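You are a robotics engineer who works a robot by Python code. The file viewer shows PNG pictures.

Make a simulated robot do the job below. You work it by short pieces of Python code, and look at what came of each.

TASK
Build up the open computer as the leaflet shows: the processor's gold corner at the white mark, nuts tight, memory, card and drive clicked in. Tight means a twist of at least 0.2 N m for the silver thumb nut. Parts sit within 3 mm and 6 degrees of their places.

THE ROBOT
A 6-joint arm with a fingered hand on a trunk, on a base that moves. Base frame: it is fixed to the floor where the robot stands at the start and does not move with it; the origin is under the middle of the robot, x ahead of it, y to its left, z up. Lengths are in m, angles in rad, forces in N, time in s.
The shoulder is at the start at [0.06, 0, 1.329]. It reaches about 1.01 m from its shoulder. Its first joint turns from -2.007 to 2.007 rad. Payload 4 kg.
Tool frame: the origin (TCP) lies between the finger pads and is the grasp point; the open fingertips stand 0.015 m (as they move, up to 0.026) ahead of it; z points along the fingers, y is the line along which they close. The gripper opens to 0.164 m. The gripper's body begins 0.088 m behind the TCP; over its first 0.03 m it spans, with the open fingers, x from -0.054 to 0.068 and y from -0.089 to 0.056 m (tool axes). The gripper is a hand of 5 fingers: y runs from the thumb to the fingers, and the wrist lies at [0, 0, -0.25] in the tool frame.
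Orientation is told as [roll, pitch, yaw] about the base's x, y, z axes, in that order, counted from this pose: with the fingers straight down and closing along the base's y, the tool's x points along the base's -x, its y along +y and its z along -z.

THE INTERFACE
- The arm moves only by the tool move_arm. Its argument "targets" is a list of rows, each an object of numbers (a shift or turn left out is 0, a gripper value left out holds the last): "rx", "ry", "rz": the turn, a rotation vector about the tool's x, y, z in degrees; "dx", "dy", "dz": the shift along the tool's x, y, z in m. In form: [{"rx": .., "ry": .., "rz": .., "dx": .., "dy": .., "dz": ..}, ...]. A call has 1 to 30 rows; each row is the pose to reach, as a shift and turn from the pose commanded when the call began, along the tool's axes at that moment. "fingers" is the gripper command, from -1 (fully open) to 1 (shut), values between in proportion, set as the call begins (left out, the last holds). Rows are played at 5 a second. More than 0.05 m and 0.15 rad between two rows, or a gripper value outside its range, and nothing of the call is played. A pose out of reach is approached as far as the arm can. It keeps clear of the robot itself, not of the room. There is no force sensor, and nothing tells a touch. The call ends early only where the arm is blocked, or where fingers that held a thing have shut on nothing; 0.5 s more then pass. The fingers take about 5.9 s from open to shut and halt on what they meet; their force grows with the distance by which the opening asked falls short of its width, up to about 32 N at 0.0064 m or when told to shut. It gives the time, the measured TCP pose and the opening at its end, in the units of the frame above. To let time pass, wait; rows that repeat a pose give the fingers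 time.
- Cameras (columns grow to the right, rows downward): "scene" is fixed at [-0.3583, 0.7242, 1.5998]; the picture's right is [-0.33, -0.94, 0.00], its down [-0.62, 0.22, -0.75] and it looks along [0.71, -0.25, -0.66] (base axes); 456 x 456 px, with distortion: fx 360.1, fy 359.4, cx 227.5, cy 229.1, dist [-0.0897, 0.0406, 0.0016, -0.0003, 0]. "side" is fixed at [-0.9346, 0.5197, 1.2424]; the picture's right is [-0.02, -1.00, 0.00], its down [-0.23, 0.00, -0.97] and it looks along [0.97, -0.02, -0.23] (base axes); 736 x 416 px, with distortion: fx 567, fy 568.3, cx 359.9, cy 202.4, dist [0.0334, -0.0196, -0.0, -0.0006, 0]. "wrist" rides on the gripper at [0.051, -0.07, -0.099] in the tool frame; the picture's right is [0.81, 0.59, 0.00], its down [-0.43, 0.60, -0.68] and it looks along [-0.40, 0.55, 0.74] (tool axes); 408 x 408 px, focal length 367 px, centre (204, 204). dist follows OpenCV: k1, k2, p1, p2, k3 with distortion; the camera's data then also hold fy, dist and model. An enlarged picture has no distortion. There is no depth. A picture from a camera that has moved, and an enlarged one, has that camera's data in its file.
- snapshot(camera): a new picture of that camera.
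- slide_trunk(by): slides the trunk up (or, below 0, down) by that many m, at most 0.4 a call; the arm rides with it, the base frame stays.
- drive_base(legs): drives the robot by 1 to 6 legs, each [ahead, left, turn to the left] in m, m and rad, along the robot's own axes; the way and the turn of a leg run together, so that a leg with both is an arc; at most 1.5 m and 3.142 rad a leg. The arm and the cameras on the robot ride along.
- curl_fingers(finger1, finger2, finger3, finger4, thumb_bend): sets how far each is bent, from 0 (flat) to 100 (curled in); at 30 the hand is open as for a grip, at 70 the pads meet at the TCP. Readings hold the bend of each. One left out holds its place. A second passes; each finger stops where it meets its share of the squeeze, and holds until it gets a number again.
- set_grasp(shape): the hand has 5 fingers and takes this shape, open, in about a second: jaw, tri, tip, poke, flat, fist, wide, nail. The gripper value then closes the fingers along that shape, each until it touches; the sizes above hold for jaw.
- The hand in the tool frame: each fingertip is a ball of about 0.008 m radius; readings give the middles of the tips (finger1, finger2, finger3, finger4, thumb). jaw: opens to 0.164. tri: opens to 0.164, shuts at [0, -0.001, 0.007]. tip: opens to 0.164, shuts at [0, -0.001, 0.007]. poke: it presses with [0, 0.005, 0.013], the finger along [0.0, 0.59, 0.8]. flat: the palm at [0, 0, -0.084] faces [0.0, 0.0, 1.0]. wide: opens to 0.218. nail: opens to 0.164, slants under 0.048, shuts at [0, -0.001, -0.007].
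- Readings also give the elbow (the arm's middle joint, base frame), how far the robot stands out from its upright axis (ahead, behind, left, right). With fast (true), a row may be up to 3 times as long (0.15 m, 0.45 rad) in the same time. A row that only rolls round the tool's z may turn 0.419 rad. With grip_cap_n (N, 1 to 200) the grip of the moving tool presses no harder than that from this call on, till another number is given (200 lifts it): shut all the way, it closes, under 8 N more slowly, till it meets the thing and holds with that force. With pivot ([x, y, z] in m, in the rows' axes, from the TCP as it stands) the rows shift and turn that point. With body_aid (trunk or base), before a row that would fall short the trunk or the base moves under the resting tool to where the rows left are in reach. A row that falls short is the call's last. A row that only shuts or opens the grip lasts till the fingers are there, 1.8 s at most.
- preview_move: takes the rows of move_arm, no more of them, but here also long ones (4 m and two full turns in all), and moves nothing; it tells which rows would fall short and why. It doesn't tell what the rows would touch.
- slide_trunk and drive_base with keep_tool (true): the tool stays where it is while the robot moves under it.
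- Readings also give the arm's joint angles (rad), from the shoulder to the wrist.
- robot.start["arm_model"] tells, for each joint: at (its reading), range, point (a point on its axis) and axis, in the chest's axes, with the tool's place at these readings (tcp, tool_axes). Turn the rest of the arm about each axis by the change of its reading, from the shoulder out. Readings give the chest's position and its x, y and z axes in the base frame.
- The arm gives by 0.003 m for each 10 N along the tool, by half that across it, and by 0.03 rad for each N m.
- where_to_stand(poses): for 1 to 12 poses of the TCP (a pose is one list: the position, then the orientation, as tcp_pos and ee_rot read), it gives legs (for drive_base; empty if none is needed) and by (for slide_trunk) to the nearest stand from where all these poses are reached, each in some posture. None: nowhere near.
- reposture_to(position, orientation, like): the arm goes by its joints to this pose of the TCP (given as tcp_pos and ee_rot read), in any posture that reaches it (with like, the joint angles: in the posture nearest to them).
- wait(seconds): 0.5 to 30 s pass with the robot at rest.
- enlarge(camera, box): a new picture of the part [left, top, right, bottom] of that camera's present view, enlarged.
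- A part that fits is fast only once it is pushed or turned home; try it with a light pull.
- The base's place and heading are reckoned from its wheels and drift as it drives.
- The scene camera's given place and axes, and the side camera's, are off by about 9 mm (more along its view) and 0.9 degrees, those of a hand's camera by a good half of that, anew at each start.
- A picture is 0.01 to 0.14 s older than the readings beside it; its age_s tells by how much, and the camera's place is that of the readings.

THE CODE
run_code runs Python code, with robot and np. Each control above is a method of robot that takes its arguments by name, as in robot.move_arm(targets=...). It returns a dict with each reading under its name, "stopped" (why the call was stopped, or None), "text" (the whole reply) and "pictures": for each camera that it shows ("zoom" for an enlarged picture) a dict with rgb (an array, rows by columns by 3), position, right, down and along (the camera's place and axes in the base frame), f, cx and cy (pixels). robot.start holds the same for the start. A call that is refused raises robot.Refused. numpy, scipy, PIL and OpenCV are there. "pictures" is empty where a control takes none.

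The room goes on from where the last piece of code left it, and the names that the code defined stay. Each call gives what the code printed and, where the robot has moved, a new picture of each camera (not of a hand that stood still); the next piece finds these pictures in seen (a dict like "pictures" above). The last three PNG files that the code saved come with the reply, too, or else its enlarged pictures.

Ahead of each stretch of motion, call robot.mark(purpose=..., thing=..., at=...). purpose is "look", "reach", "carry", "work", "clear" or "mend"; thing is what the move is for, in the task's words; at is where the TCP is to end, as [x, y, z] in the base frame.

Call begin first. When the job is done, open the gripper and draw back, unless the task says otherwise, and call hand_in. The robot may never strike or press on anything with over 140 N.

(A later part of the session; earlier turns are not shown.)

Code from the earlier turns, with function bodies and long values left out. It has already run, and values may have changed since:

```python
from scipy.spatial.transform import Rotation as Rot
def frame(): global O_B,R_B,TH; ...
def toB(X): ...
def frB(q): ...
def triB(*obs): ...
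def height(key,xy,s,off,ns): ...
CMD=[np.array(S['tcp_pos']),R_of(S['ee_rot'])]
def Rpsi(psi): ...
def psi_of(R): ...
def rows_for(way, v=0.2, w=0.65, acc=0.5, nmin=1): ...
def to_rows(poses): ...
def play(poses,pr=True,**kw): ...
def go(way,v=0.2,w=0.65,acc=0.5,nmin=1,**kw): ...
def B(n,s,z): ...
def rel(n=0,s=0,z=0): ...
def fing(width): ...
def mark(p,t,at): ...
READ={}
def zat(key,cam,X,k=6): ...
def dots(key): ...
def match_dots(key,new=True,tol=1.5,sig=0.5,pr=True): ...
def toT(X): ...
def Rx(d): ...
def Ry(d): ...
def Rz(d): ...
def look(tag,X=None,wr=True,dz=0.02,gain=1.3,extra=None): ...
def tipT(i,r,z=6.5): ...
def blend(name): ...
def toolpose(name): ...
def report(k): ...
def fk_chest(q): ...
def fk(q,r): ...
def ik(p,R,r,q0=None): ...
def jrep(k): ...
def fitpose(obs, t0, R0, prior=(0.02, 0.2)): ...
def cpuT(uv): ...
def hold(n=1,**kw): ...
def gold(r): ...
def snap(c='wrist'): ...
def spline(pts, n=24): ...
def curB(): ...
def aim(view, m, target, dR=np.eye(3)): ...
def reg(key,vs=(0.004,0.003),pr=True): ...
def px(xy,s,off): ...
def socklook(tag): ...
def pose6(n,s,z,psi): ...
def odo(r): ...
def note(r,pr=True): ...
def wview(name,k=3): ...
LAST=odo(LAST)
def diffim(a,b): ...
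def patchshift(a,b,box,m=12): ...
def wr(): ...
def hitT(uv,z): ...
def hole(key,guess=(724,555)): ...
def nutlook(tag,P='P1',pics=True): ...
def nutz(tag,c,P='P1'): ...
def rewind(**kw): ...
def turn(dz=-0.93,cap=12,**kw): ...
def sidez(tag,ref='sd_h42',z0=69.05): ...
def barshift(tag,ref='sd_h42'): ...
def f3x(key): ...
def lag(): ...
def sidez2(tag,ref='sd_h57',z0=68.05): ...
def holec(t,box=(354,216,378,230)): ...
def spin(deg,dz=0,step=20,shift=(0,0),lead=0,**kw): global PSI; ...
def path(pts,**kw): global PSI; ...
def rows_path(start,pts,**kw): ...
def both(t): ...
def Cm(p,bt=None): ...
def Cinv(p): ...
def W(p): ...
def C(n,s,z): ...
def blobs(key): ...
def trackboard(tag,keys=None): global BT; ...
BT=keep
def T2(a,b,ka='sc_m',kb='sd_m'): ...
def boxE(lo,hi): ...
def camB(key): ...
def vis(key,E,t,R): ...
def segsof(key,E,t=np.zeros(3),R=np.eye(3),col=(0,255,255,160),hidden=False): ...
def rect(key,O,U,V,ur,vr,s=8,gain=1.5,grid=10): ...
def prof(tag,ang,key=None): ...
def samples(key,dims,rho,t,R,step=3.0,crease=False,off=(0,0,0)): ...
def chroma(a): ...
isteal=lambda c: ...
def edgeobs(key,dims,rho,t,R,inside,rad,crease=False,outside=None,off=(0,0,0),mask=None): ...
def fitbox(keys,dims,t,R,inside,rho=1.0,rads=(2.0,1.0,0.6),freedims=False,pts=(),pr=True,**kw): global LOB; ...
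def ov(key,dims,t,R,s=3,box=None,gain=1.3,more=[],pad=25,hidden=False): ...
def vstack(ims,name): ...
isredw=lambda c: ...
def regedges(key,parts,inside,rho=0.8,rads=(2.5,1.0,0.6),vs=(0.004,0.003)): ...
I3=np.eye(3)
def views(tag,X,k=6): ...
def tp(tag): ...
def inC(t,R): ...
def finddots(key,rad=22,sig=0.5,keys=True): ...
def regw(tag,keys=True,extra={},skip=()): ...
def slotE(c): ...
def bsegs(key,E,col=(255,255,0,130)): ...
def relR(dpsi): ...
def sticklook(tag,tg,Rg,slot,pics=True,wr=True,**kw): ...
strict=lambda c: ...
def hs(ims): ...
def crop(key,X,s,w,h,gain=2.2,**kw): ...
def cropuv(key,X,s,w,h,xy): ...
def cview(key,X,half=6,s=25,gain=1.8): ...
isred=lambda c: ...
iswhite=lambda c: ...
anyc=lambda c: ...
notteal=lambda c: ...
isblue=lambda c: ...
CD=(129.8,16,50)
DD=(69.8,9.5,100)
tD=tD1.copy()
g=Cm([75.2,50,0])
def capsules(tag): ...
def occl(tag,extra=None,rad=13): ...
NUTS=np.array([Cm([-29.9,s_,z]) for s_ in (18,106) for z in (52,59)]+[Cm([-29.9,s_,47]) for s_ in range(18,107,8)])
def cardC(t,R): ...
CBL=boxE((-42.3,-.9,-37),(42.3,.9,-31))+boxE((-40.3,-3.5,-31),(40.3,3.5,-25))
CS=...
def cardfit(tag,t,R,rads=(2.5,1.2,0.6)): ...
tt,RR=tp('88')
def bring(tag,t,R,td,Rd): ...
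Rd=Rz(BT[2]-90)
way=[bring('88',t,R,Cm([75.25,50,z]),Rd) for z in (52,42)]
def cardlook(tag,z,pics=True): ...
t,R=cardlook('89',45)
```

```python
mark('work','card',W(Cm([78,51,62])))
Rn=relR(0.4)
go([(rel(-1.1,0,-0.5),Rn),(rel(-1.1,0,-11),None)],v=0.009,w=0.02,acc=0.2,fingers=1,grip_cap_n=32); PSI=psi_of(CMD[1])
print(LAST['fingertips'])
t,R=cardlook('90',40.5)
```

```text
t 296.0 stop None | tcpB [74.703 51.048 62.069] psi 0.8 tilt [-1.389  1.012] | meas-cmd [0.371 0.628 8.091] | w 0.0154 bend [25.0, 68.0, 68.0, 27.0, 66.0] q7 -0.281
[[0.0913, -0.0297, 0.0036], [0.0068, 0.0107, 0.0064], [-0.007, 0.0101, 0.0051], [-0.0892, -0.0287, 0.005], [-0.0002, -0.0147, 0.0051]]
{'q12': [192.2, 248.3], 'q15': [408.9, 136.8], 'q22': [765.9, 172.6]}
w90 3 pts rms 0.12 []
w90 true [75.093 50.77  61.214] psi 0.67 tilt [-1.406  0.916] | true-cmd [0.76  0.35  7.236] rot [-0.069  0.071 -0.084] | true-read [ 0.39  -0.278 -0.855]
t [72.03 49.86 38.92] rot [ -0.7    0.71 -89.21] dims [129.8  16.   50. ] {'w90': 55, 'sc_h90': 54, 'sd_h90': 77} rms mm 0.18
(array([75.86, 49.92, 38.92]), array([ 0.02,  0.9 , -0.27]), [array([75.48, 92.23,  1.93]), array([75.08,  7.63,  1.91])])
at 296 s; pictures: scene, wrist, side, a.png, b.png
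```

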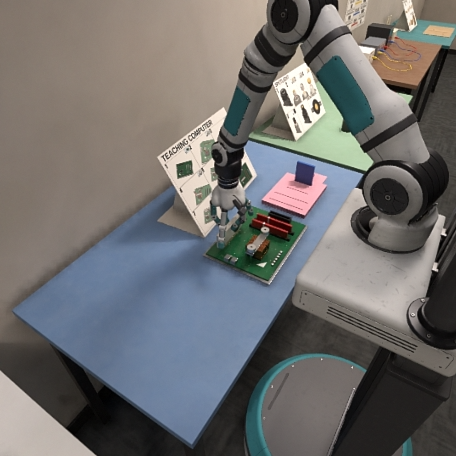

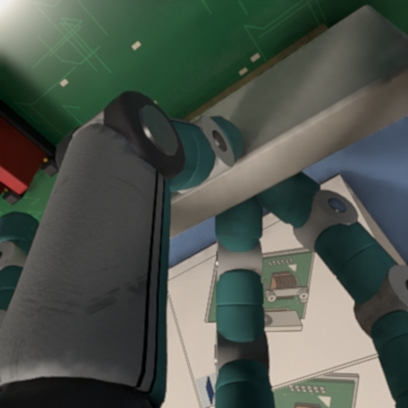

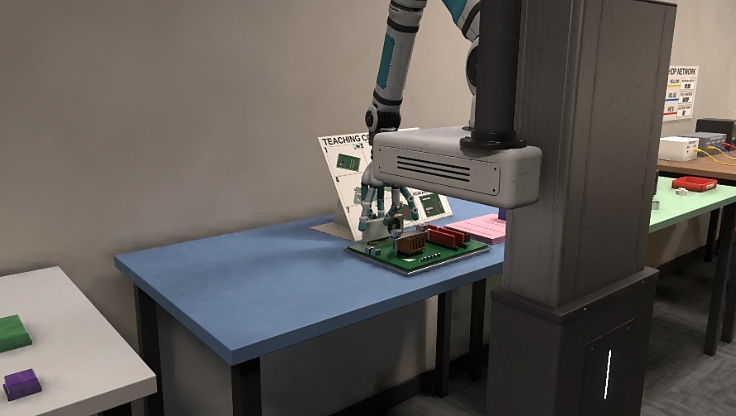

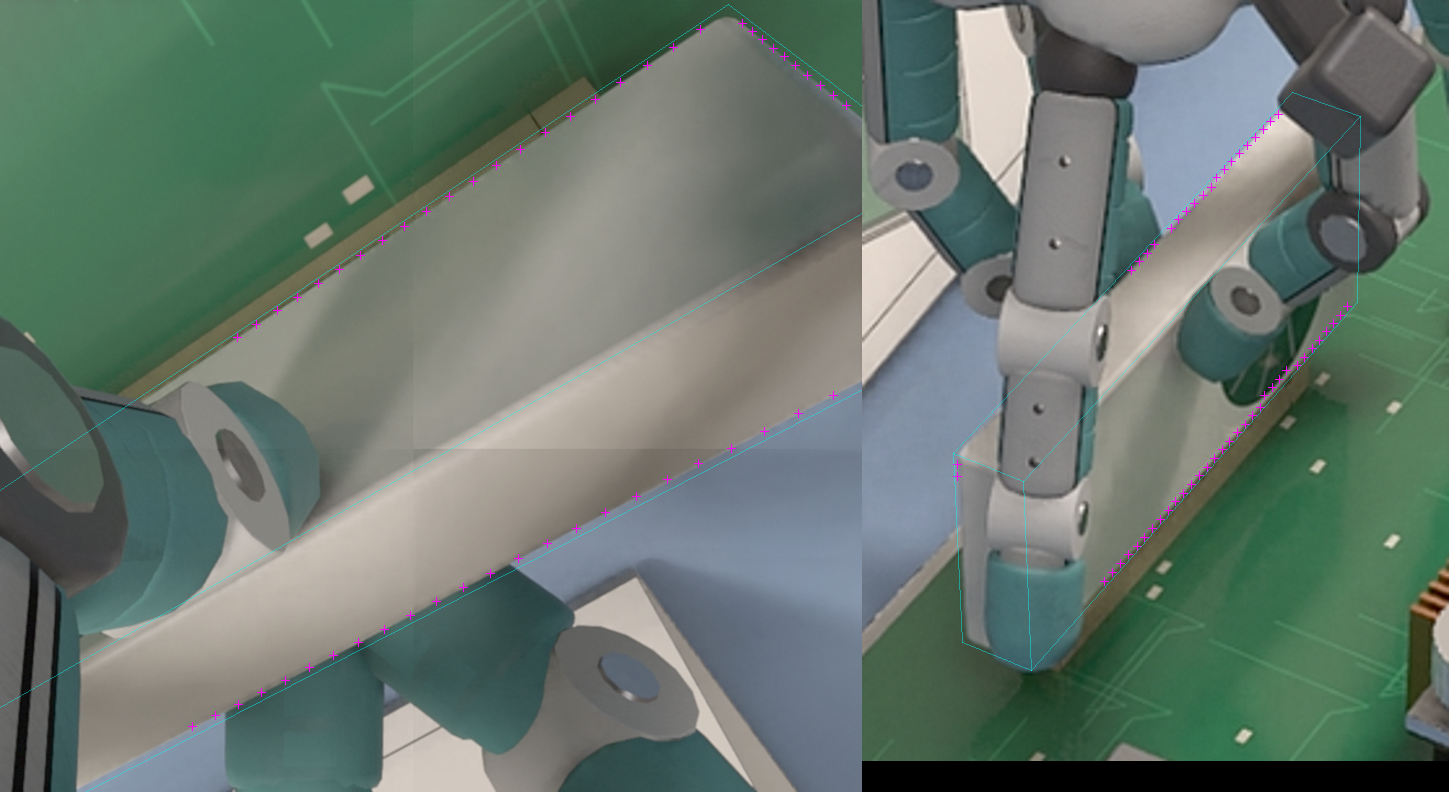

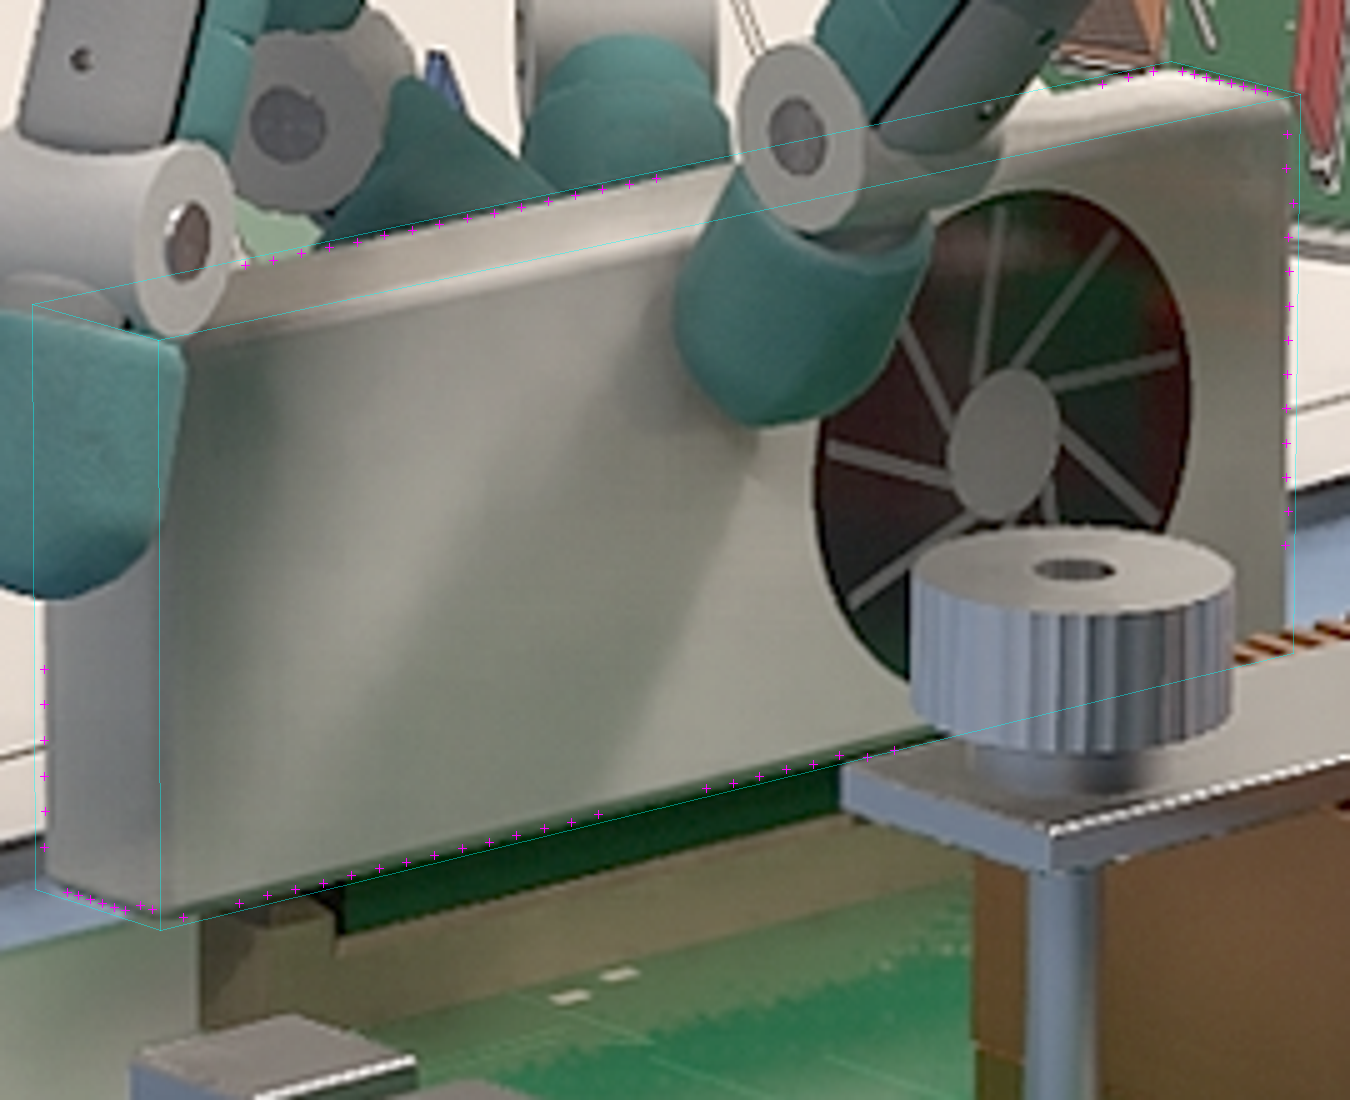

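```python
import inspect
print(curB(), PSI, CMD)
print(LAST.keys())
```

```text
[74.333 50.421 53.978  0.759] 0.7587882442056073 [array([0.451, 0.443, 0.87 ]), array([[-0.63 ,  0.776, -0.029],
       [ 0.776,  0.63 , -0.001],
       [ 0.017, -0.023, -1.   ]])]
dict_keys(['stopped', 'text', 'clock', 'tcp_pos', 'ee_rot', 'grip_width', 'shape', 'bend', 'fingertips', 'joint angles', 'elbow', "joints allow a turn about the tool's z of", 'trunk travel left (down, up)', 'robot x, y, heading', 'stands out', 'chest position', 'chest axes', 'pictures', 'odo'])
at 296 s; pictures: none, as the robot has not moved
```

```python
mark('work','card',rel(0,0,-3))
r=go([(rel(0,0,-3),None)],v=0.02); note(r)
t,R=cardlook('91',38.9)
print(tp('91')[0])
```

```text
t 296.5 stop None | tcpB [75.063 51.017 61.869] psi 0.8 tilt [-1.389  1.012] | meas-cmd [ 0.73   0.596 10.891] | w 0.0153 bend [25.0, 68.0, 68.0, 27.0, 66.0] q7 -0.279
t 296.5 stop None | tcpB [75.063 51.017 61.869] psi 0.8 tilt [-1.389  1.012] | meas-cmd [ 0.73   0.596 10.891] | w 0.0153 bend [25.0, 68.0, 68.0, 27.0, 66.0] q7 -0.279
{'q12': [189.4, 246.5], 'q15': [406.4, 134.6], 'q22': [764.5, 170.5]}
w91 3 pts rms 0.14 []
w91 true [75.545 50.775 60.962] psi 0.67 tilt [-1.391  0.903] | true-cmd [1.213 0.355 9.984] rot [-0.082  0.057 -0.088] | true-read [ 0.483 -0.241 -0.907]
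t [72.34 49.89 38.9 ] rot [ -1.13   1.09 -89.25] dims [129.8  16.   50. ] {'w91': 55, 'sc_h91': 56, 'sd_h91': 78} rms mm 0.16
(array([76.17, 49.93, 38.9 ]), array([-0.02,  1.42, -0.32]), [array([75.5 , 92.23,  1.89]), array([75.02,  7.63,  1.92])])
[75.545 50.775 60.962]
at 297 s; pictures: scene, wrist, side, a.png, b.png
```

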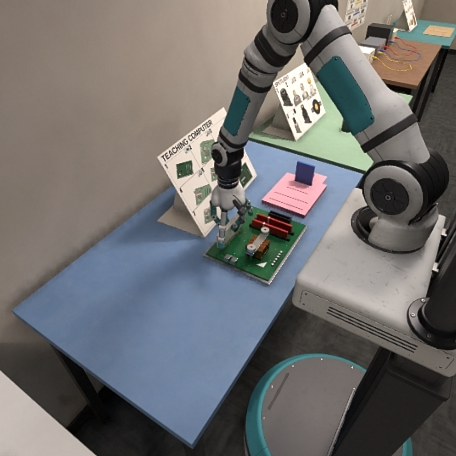

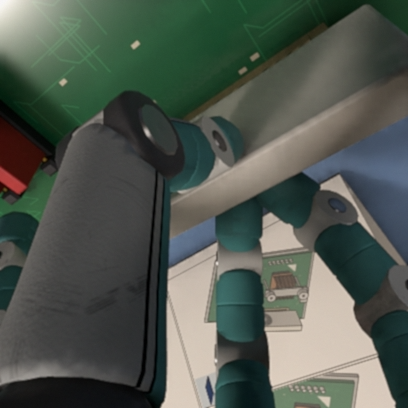

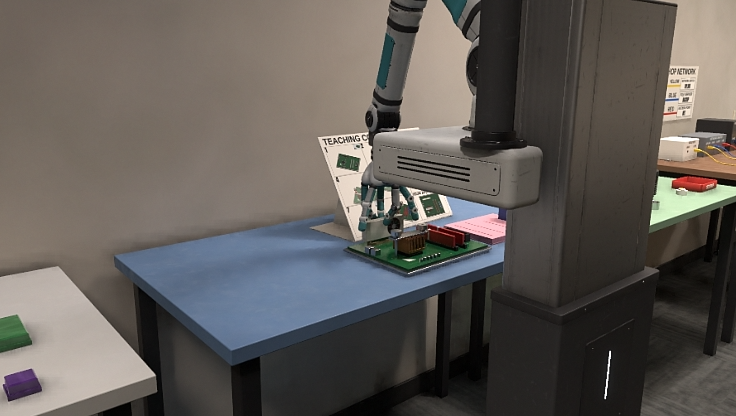

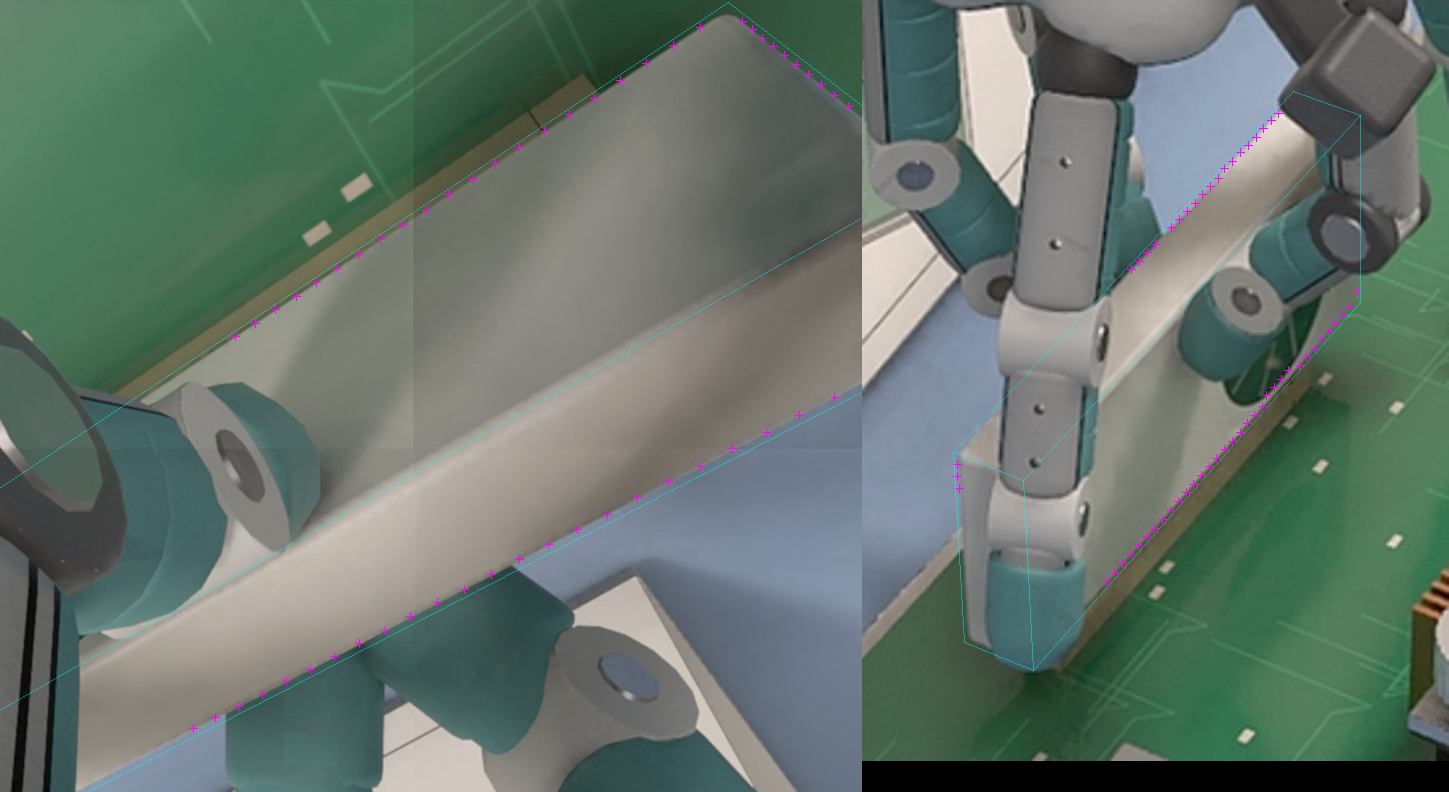

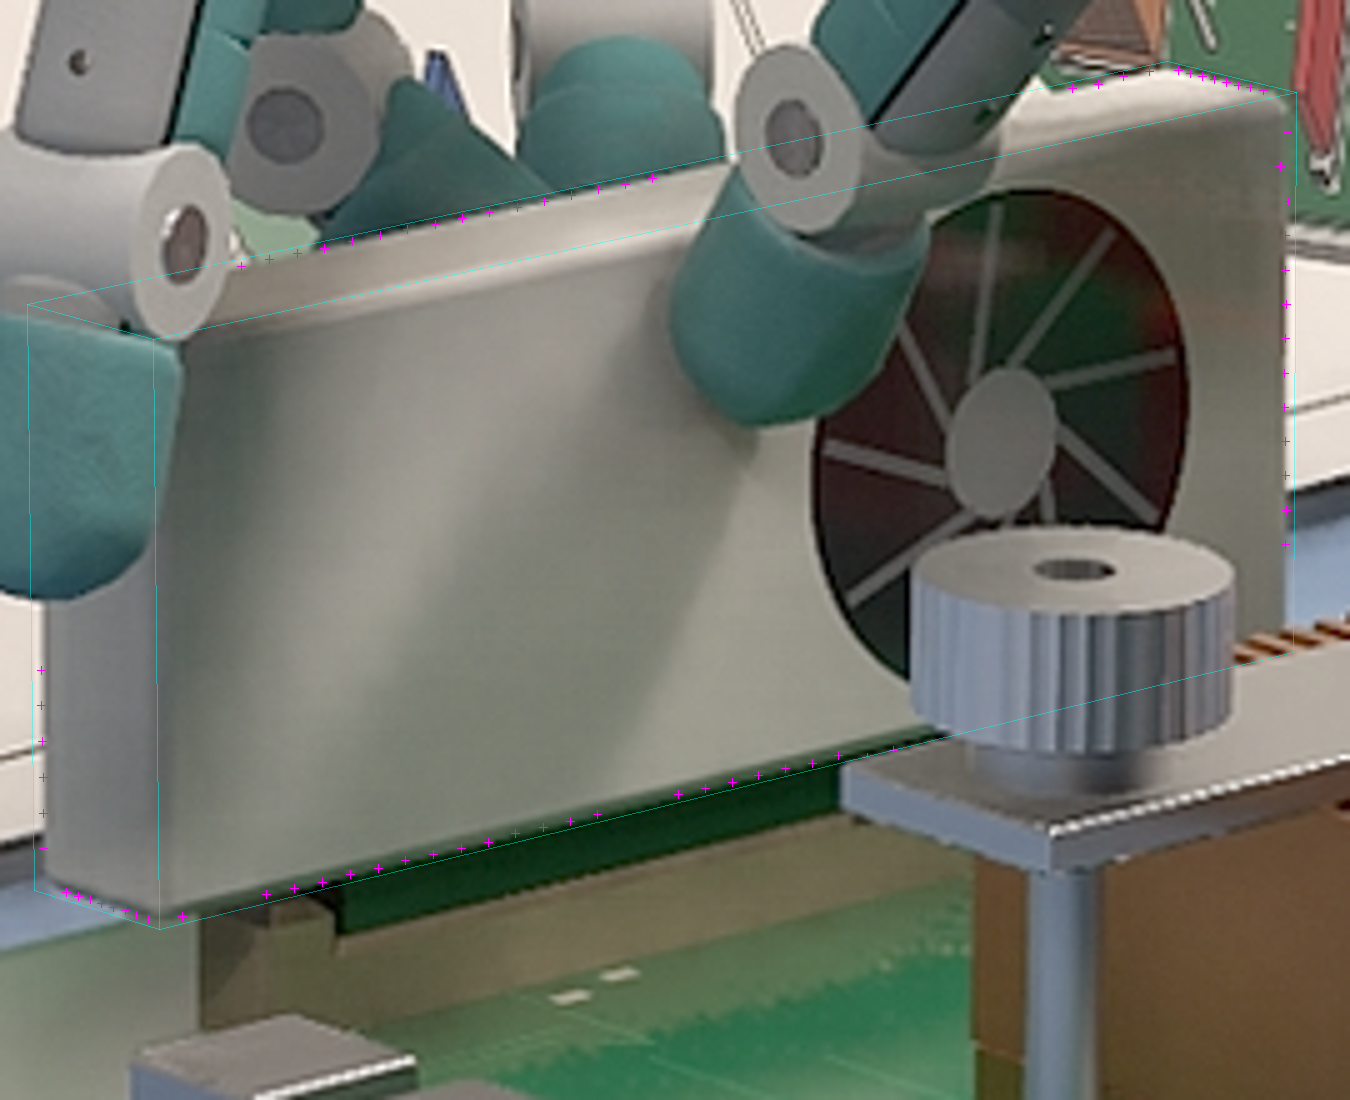

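```python
dz=65.5-curB()[2]
mark('work','card',rel(0,0,dz))
r=go([(rel(0,0,dz),None)],v=0.03); 
t,R=cardlook('92',38.9)
```

```text
t 297.8 stop None | tcpB [73.812 50.097 65.369] psi 0.7 tilt [-1.502  1.071] | meas-cmd [-0.521 -0.324 -0.131] | w 0.0143 bend [25.0, 68.0, 68.0, 27.0, 66.0] q7 -0.281
{'q12': [204.0, 250.7], 'q14': [472.5, 310.5], 'q15': [418.6, 140.9], 'q22': [770.7, 176.5]}
w92 4 pts rms 3.09 [('q14', np.float64(6.1))]
w92 true [73.68  50.552 63.219] psi 0.67 tilt [-1.539  0.994] | true-cmd [-0.653  0.131 -2.281] rot [ 0.009  0.204 -0.086] | true-read [-0.132  0.455 -2.15 ]
t [71.59 49.74 39.2 ] rot [  0.07   0.25 -89.25] dims [129.8  16.   50. ] {'w92': 55, 'sc_h92': 63, 'sd_h92': 78} rms mm 0.18
(array([75.42, 49.81, 39.2 ]), array([ 0.21,  0.11, -0.32]), [array([75.58, 92.24,  2.36]), array([75.12,  7.64,  2.05])])
at 298 s; pictures: scene, wrist, side, a.png, b.png
```

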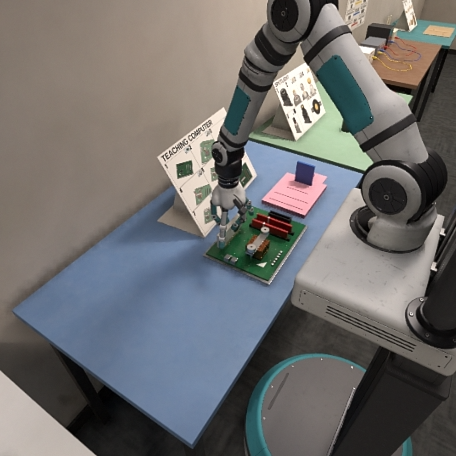

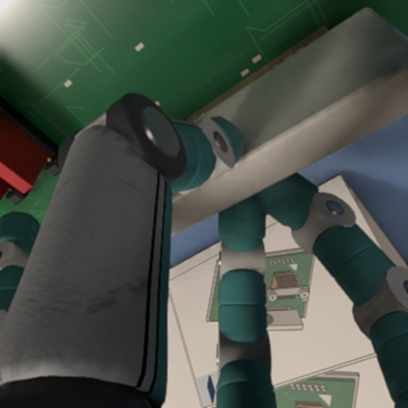

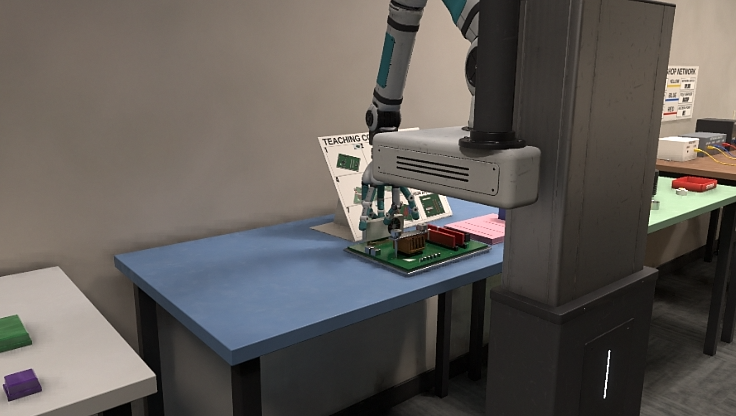

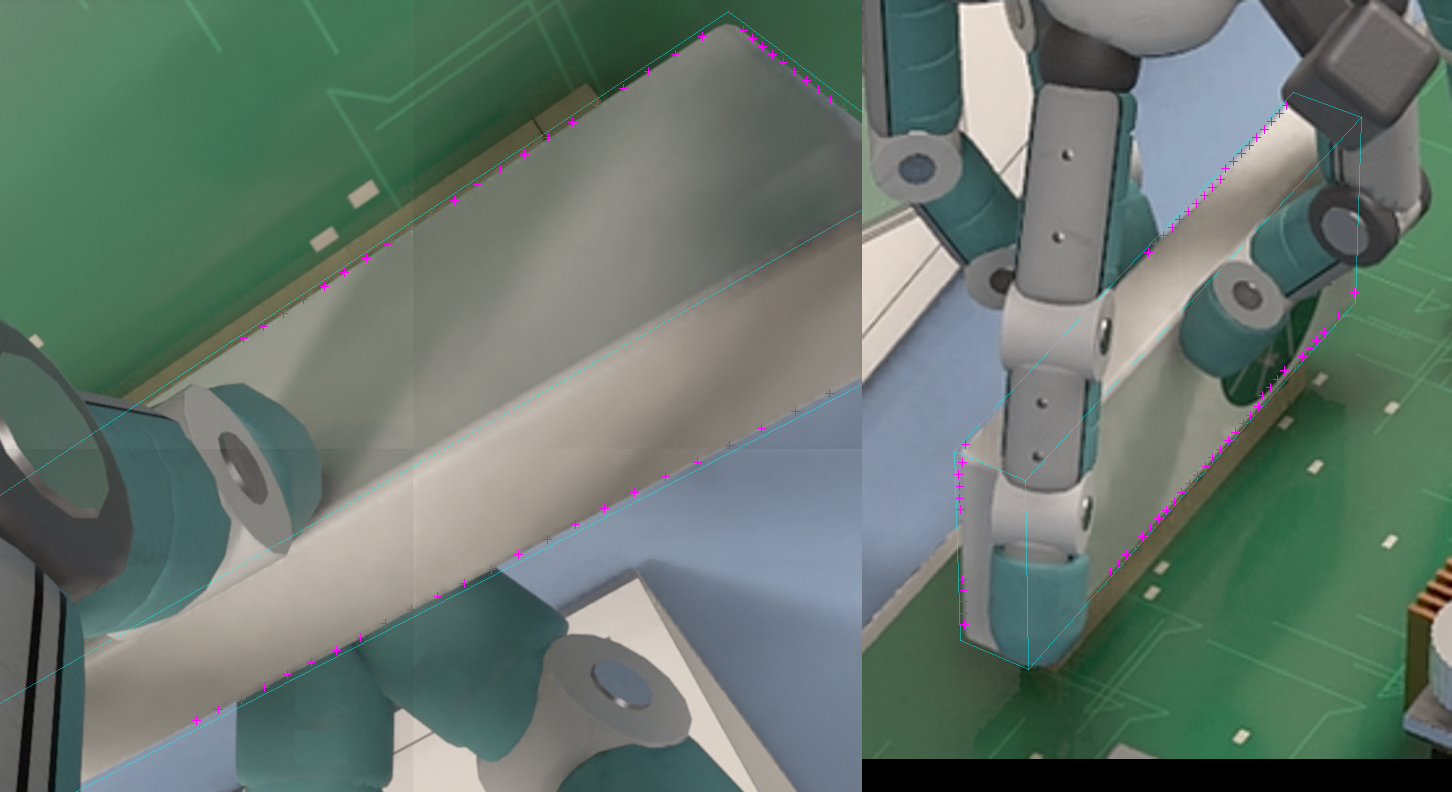

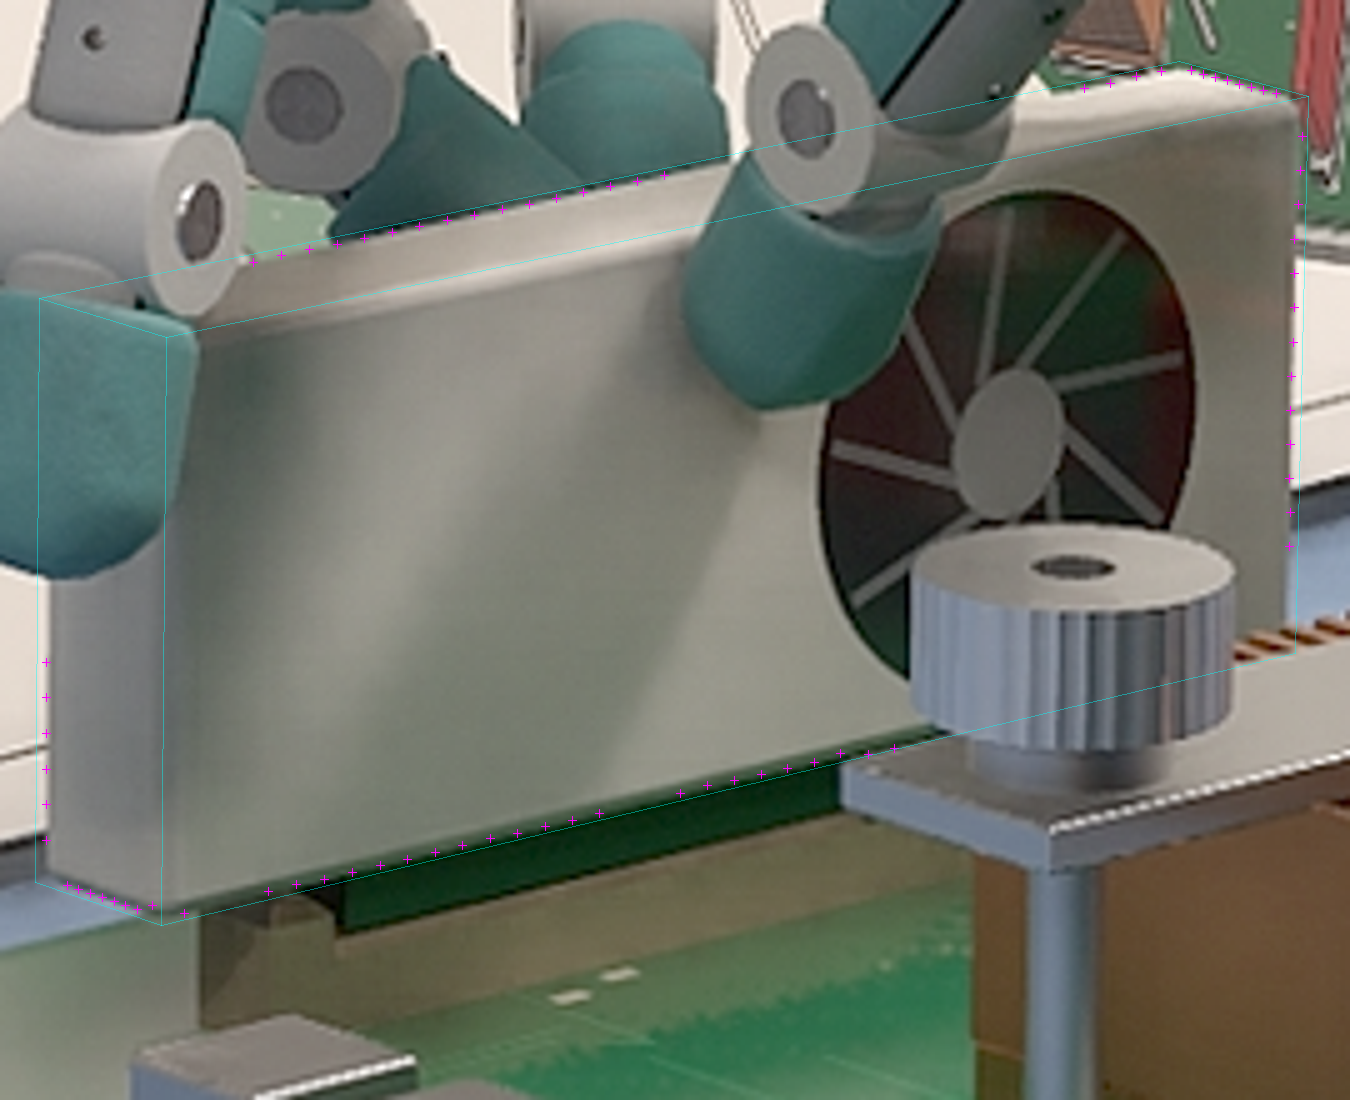

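```python
regw('92',keys=False,skip=('q14',))
t,R=cardfit('92',t,R,rads=(1.2,0.6,0.4)); print(cardC(t,R))
for tg in ['84','85','86','87','88','89','90','91','92']:
    try:
        reg('w'+tg)
    except Exception as e: print(tg,e)
```

```text
{'q12': [204.0, 250.7], 'q15': [418.6, 140.9], 'q22': [770.7, 176.5]}
w92 3 pts rms 0.06 []
w92 true [73.761 50.572 63.013] psi 0.69 tilt [-1.589  1.004] | true-cmd [-0.572  0.152 -2.487] rot [ 0.02   0.254 -0.068] | true-read [-0.051  0.475 -2.356]
t [71.57 49.75 39.2 ] rot [  0.09   0.22 -89.23] dims [129.8  16.   50. ] {'w92': 55, 'sc_h92': 62, 'sd_h92': 77} rms mm 0.18
(array([75.4 , 49.81, 39.2 ]), array([ 0.2 ,  0.08, -0.3 ]), [array([75.56, 92.24,  2.35]), array([75.12,  7.64,  2.05])])
w84 11 pts rms 0.52 []
w84 true [-22.567 -40.788  29.615] psi 91.08 tilt [0.14  0.089] | true-cmd [-0.986  0.818  9.615] rot [ 0.09  -0.14  -0.221] | true-read [-0.247 -1.084 -1.154]
w85 12 pts rms 0.47 []
w85 true [-22.634 -40.478  31.846] psi 91.09 tilt [-0.139  0.198] | true-cmd [-0.753  0.828 -2.354] rot [ 0.198  0.139 -0.213] | true-read [-0.86   0.304 -0.922]
w86 12 pts rms 0.47 []
w86 true [  -0.075 -311.281   80.172] psi 90.24 tilt [0.074 0.139] | true-cmd [0.225 0.719 0.172] rot [ 0.139 -0.074  0.243] | true-read [-0.751  0.055 -0.497]
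w87 6 pts rms 0.16 []
w87 true [  -1.742 -313.17    58.003] psi 90.23 tilt [0.086 0.111] | true-cmd [-1.442  0.53   0.403] rot [ 0.111 -0.087  0.234] | true-read [0.49  0.832 0.534]
w88 6 pts rms 0.14 []
w88 true [71.971 51.517 80.753] psi 1.16 tilt [-0.061 -0.215] | true-cmd [-1.208  0.374  0.753] rot [-0.215  0.062  0.156] | true-read [-1.062 -0.486 -0.816]
w89 4 pts rms 0.68 []
w89 true [75.431 50.99  67.861] psi 0.18 tilt [-1.478  0.93 ] | true-cmd [-0.002  0.569  2.883] rot [-0.067  0.151 -0.18 ] | true-read [-0.944 -0.384  0.292]
w90 3 pts rms 0.12 []
w90 true [75.093 50.77  61.214] psi 0.67 tilt [-1.406  0.916] | true-cmd [0.76  0.35  7.236] rot [-0.069  0.071 -0.084] | true-read [ 0.39  -0.278 -0.855]
w91 3 pts rms 0.14 []
w91 true [75.545 50.775 60.962] psi 0.67 tilt [-1.391  0.903] | true-cmd [1.213 0.355 9.984] rot [-0.082  0.057 -0.088] | true-read [ 0.483 -0.241 -0.907]
w92 3 pts rms 0.06 []
w92 true [73.761 50.572 63.013] psi 0.69 tilt [-1.589  1.004] | true-cmd [-0.572  0.152 -2.487] rot [ 0.02   0.254 -0.068] | true-read [-0.051  0.475 -2.356]
at 298 s; pictures: none, as the robot has not moved
```

```python
tCARD,RCARD=t.copy(),R.copy()
mark('clear','card',B(74,50.4,95))
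r=go([(rel(0,0,-2),None)],v=0.02,fingers=fing(0.025))
print(LAST['grip_width'])
if LAST['grip_width']<0.021: hold(2)
mark('reach','drive',B(-0.3,-374.5,109))
r=path([(74,50.4,82,0.7),(72,44,104,2),(52,-30,130,18),(10,-280,136,78),(0.5,-362,124,89),(-0.3,-374.5,109,90)],v=0.22,w=0.7,fingers=fing(0.022))
views('93',(0,-374.8,45))
```

```text
t 298.4 stop None | tcpB [74.5   50.955 65.569] psi 0.6 tilt [-1.499  0.9  ] | meas-cmd [0.168 0.534 2.069] | w 0.0156 bend [25.0, 67.0, 67.0, 27.0, 66.0] q7 -0.283
0.0156
t 299.6 stop None | tcpB [74.422 51.017 65.569] psi 0.6 tilt [-1.728  0.898] | meas-cmd [0.09  0.597 2.069] | w 0.024 bend [11.0, 64.0, 64.0, 5.0, 64.0] q7 -0.281
t 303.8 stop None | tcpB [   2.014 -375.353  109.969] psi 89.9 tilt [0.001 0.344] | meas-cmd [ 2.314 -0.853  0.969] | w 0.0219 bend [0.0, 64.0, 65.0, 0.0, 65.0] q7 -2.55
at 304 s; pictures: scene, wrist, side, 1253_zoom.png, 1254_zoom.png, 1255_zoom.png
```

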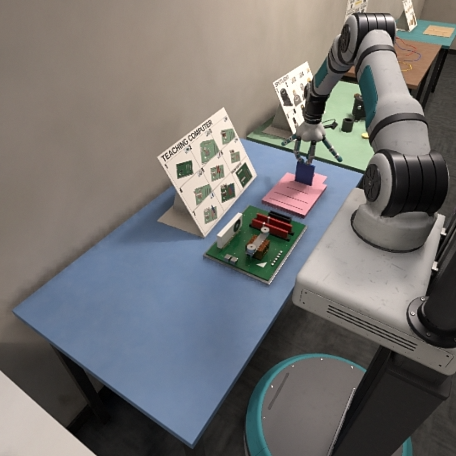

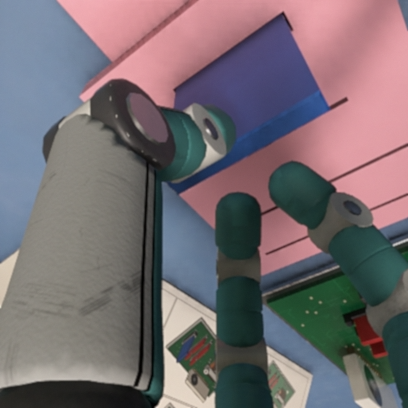

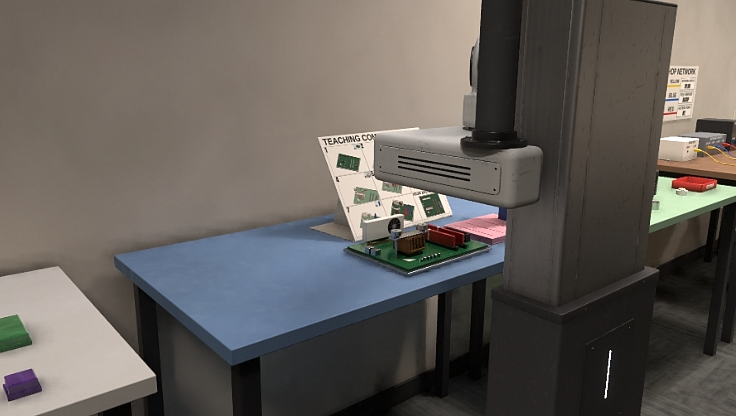

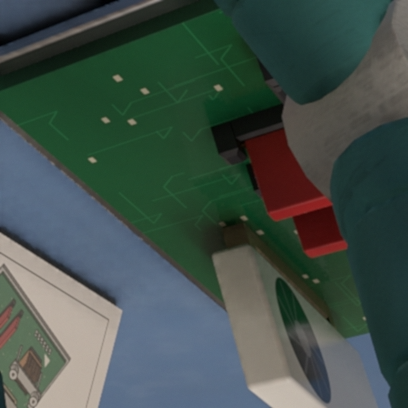

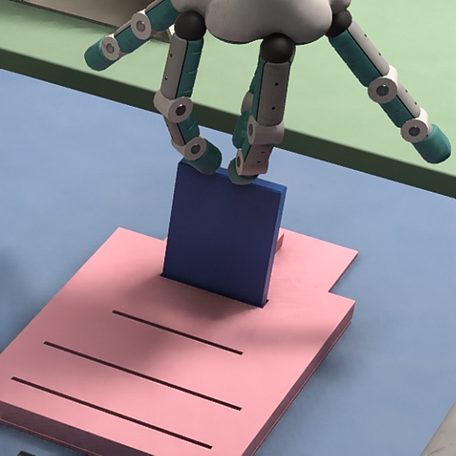

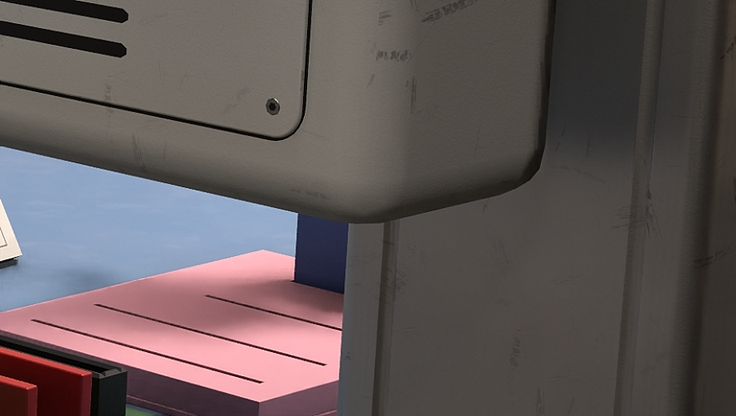

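```python
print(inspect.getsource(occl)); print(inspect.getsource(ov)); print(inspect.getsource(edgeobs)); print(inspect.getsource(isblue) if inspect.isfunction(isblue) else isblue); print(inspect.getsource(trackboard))
regw('93',keys=False)
m2=occl('93',rad=14)
t,R=fitbox(['w93','sc_h93'],DD,tD,I3,isblue,rho=0.1,rads=(2.5,1.2,0.6),outside=lambda c:not isteal(c) and not isblue(c),mask=m2)
hs([ov('w93',DD,t,R,1.4,[440,0,1100,650],gain=1.3),ov('sc_h93',DD,t,R,4,gain=1.4,pad=35)]).save('a.png')
```

```text
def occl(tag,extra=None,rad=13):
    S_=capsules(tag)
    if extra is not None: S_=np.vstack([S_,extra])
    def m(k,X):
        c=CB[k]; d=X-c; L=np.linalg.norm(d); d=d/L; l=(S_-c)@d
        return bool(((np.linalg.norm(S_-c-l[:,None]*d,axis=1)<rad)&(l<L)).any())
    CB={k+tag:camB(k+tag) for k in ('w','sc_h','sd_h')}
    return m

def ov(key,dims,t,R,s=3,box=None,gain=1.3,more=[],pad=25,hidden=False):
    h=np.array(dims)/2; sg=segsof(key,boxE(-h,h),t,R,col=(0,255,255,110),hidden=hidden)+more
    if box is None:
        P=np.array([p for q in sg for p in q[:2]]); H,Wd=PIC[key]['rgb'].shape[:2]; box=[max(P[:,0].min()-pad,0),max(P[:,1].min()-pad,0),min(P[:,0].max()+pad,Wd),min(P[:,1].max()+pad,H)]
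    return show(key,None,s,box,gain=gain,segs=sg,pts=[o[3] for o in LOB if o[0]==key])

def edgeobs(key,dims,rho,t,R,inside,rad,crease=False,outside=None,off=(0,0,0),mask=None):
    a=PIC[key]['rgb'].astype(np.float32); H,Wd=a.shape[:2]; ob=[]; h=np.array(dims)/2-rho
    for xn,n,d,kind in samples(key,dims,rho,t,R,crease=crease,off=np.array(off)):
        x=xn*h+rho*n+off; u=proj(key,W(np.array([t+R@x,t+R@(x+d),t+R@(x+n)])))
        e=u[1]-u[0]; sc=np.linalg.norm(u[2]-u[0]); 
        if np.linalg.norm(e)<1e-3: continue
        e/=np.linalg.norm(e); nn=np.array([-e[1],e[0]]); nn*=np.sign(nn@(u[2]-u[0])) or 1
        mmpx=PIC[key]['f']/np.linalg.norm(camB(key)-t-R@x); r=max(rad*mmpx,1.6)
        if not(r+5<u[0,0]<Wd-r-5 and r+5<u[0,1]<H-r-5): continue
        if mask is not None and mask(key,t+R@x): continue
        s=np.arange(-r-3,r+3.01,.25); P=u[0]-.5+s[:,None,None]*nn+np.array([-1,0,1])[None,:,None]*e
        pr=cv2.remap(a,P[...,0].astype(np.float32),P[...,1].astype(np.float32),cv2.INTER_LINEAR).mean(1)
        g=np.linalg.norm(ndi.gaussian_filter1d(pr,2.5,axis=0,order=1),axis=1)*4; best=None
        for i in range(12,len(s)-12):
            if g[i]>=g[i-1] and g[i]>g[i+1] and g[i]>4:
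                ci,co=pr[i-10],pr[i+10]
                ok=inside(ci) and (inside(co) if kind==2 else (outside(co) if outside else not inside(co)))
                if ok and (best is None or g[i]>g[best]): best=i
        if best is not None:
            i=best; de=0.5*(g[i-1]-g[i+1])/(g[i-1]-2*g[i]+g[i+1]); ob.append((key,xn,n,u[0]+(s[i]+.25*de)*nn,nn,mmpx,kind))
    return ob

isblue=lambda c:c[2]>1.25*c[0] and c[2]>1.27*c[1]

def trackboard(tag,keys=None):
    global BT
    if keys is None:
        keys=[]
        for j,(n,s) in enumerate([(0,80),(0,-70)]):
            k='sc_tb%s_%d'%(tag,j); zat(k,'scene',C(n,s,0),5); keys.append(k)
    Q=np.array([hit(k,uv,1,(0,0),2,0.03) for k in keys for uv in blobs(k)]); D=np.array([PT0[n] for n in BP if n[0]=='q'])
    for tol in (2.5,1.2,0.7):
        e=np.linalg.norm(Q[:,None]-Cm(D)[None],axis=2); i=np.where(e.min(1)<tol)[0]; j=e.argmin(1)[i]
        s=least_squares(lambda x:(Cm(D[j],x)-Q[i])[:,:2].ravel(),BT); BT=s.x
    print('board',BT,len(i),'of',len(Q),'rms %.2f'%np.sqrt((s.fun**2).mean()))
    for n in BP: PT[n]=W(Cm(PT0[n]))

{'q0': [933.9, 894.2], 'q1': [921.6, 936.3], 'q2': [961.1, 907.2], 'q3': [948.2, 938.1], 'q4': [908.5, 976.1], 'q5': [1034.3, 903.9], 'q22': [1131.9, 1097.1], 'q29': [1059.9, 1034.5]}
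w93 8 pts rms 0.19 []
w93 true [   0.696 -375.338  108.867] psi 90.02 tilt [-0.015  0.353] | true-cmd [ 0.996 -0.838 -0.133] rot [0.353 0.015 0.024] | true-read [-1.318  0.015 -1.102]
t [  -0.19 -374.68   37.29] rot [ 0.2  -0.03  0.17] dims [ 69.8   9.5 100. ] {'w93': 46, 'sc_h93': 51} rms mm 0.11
at 304 s; pictures: a.png
```

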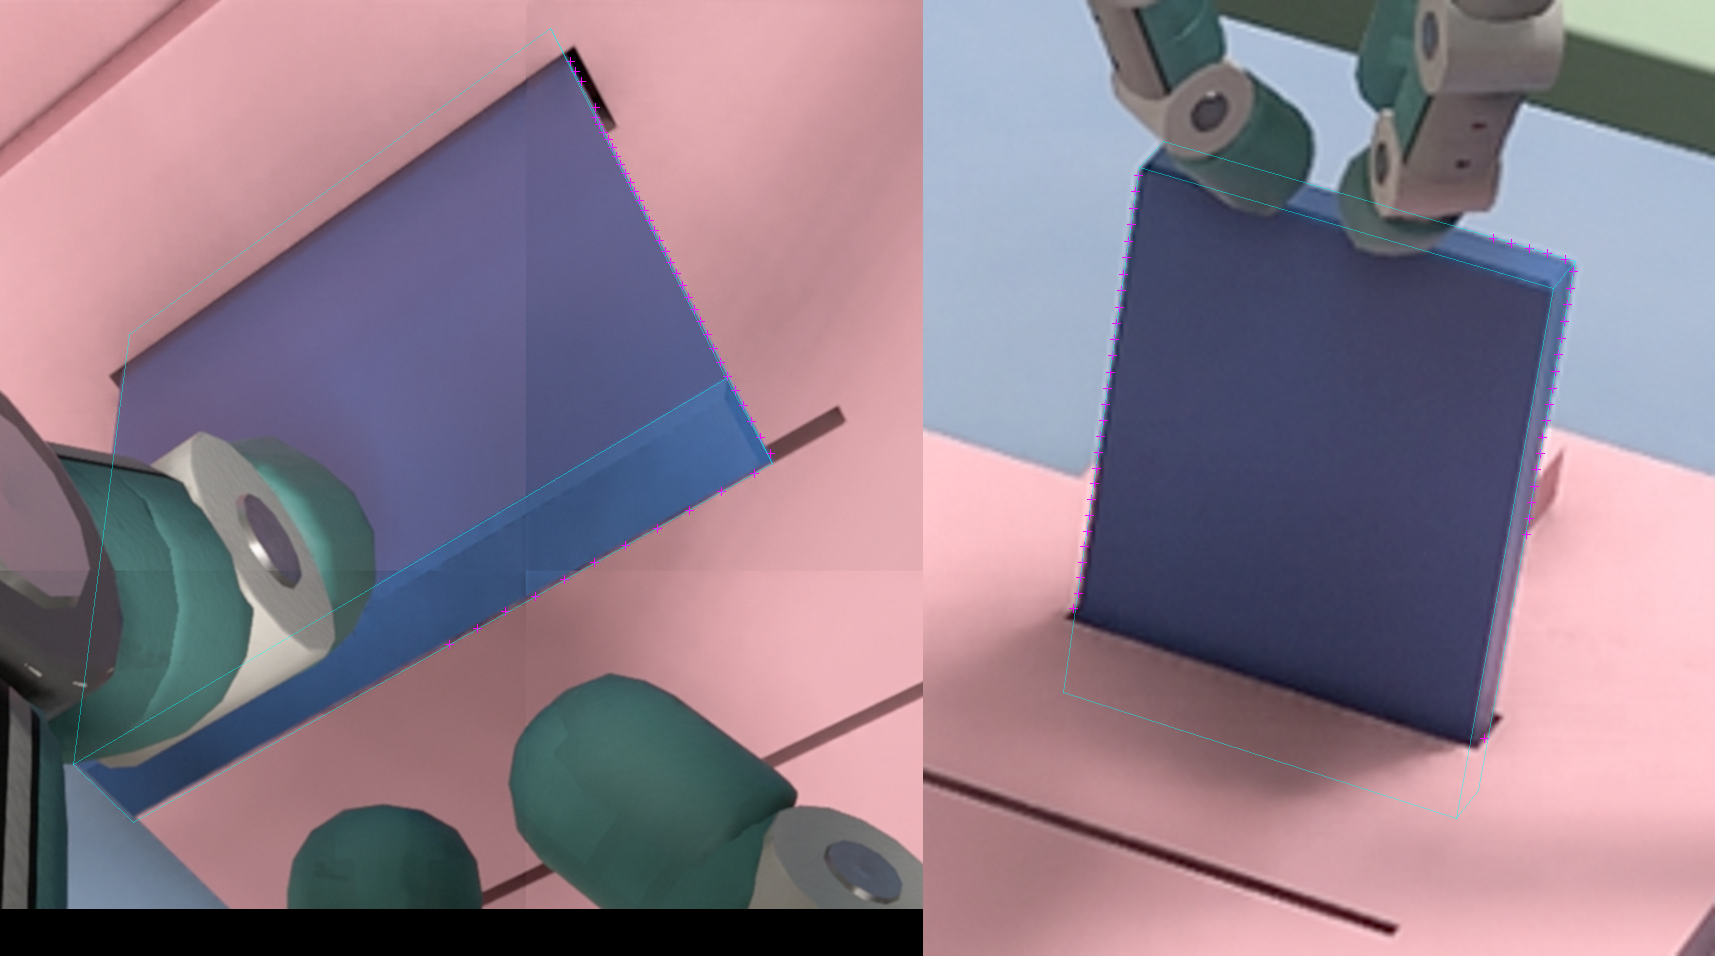

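```python
tD0,RD0=t.copy(),R.copy()
trackboard('93')
a=robot.enlarge(camera='scene',box=[186,160,262,236])['pictures']['zoom']['rgb']
b=robot.enlarge(camera='scene',box=[200,200,310,310])['pictures']['zoom']['rgb']
from PIL import Image
Image.fromarray(a).resize((1368,1368),Image.LANCZOS).save('a.png')
c=robot.enlarge(camera='side',box=[340,200,490,285])['pictures']['zoom']['rgb']
Image.fromarray(c).resize((1472,832),Image.LANCZOS).save('b.png')
```

```text
board [-2.896 -1.463  1.057] 36 of 124 rms 0.10
at 304 s; pictures: a.png, b.png
```

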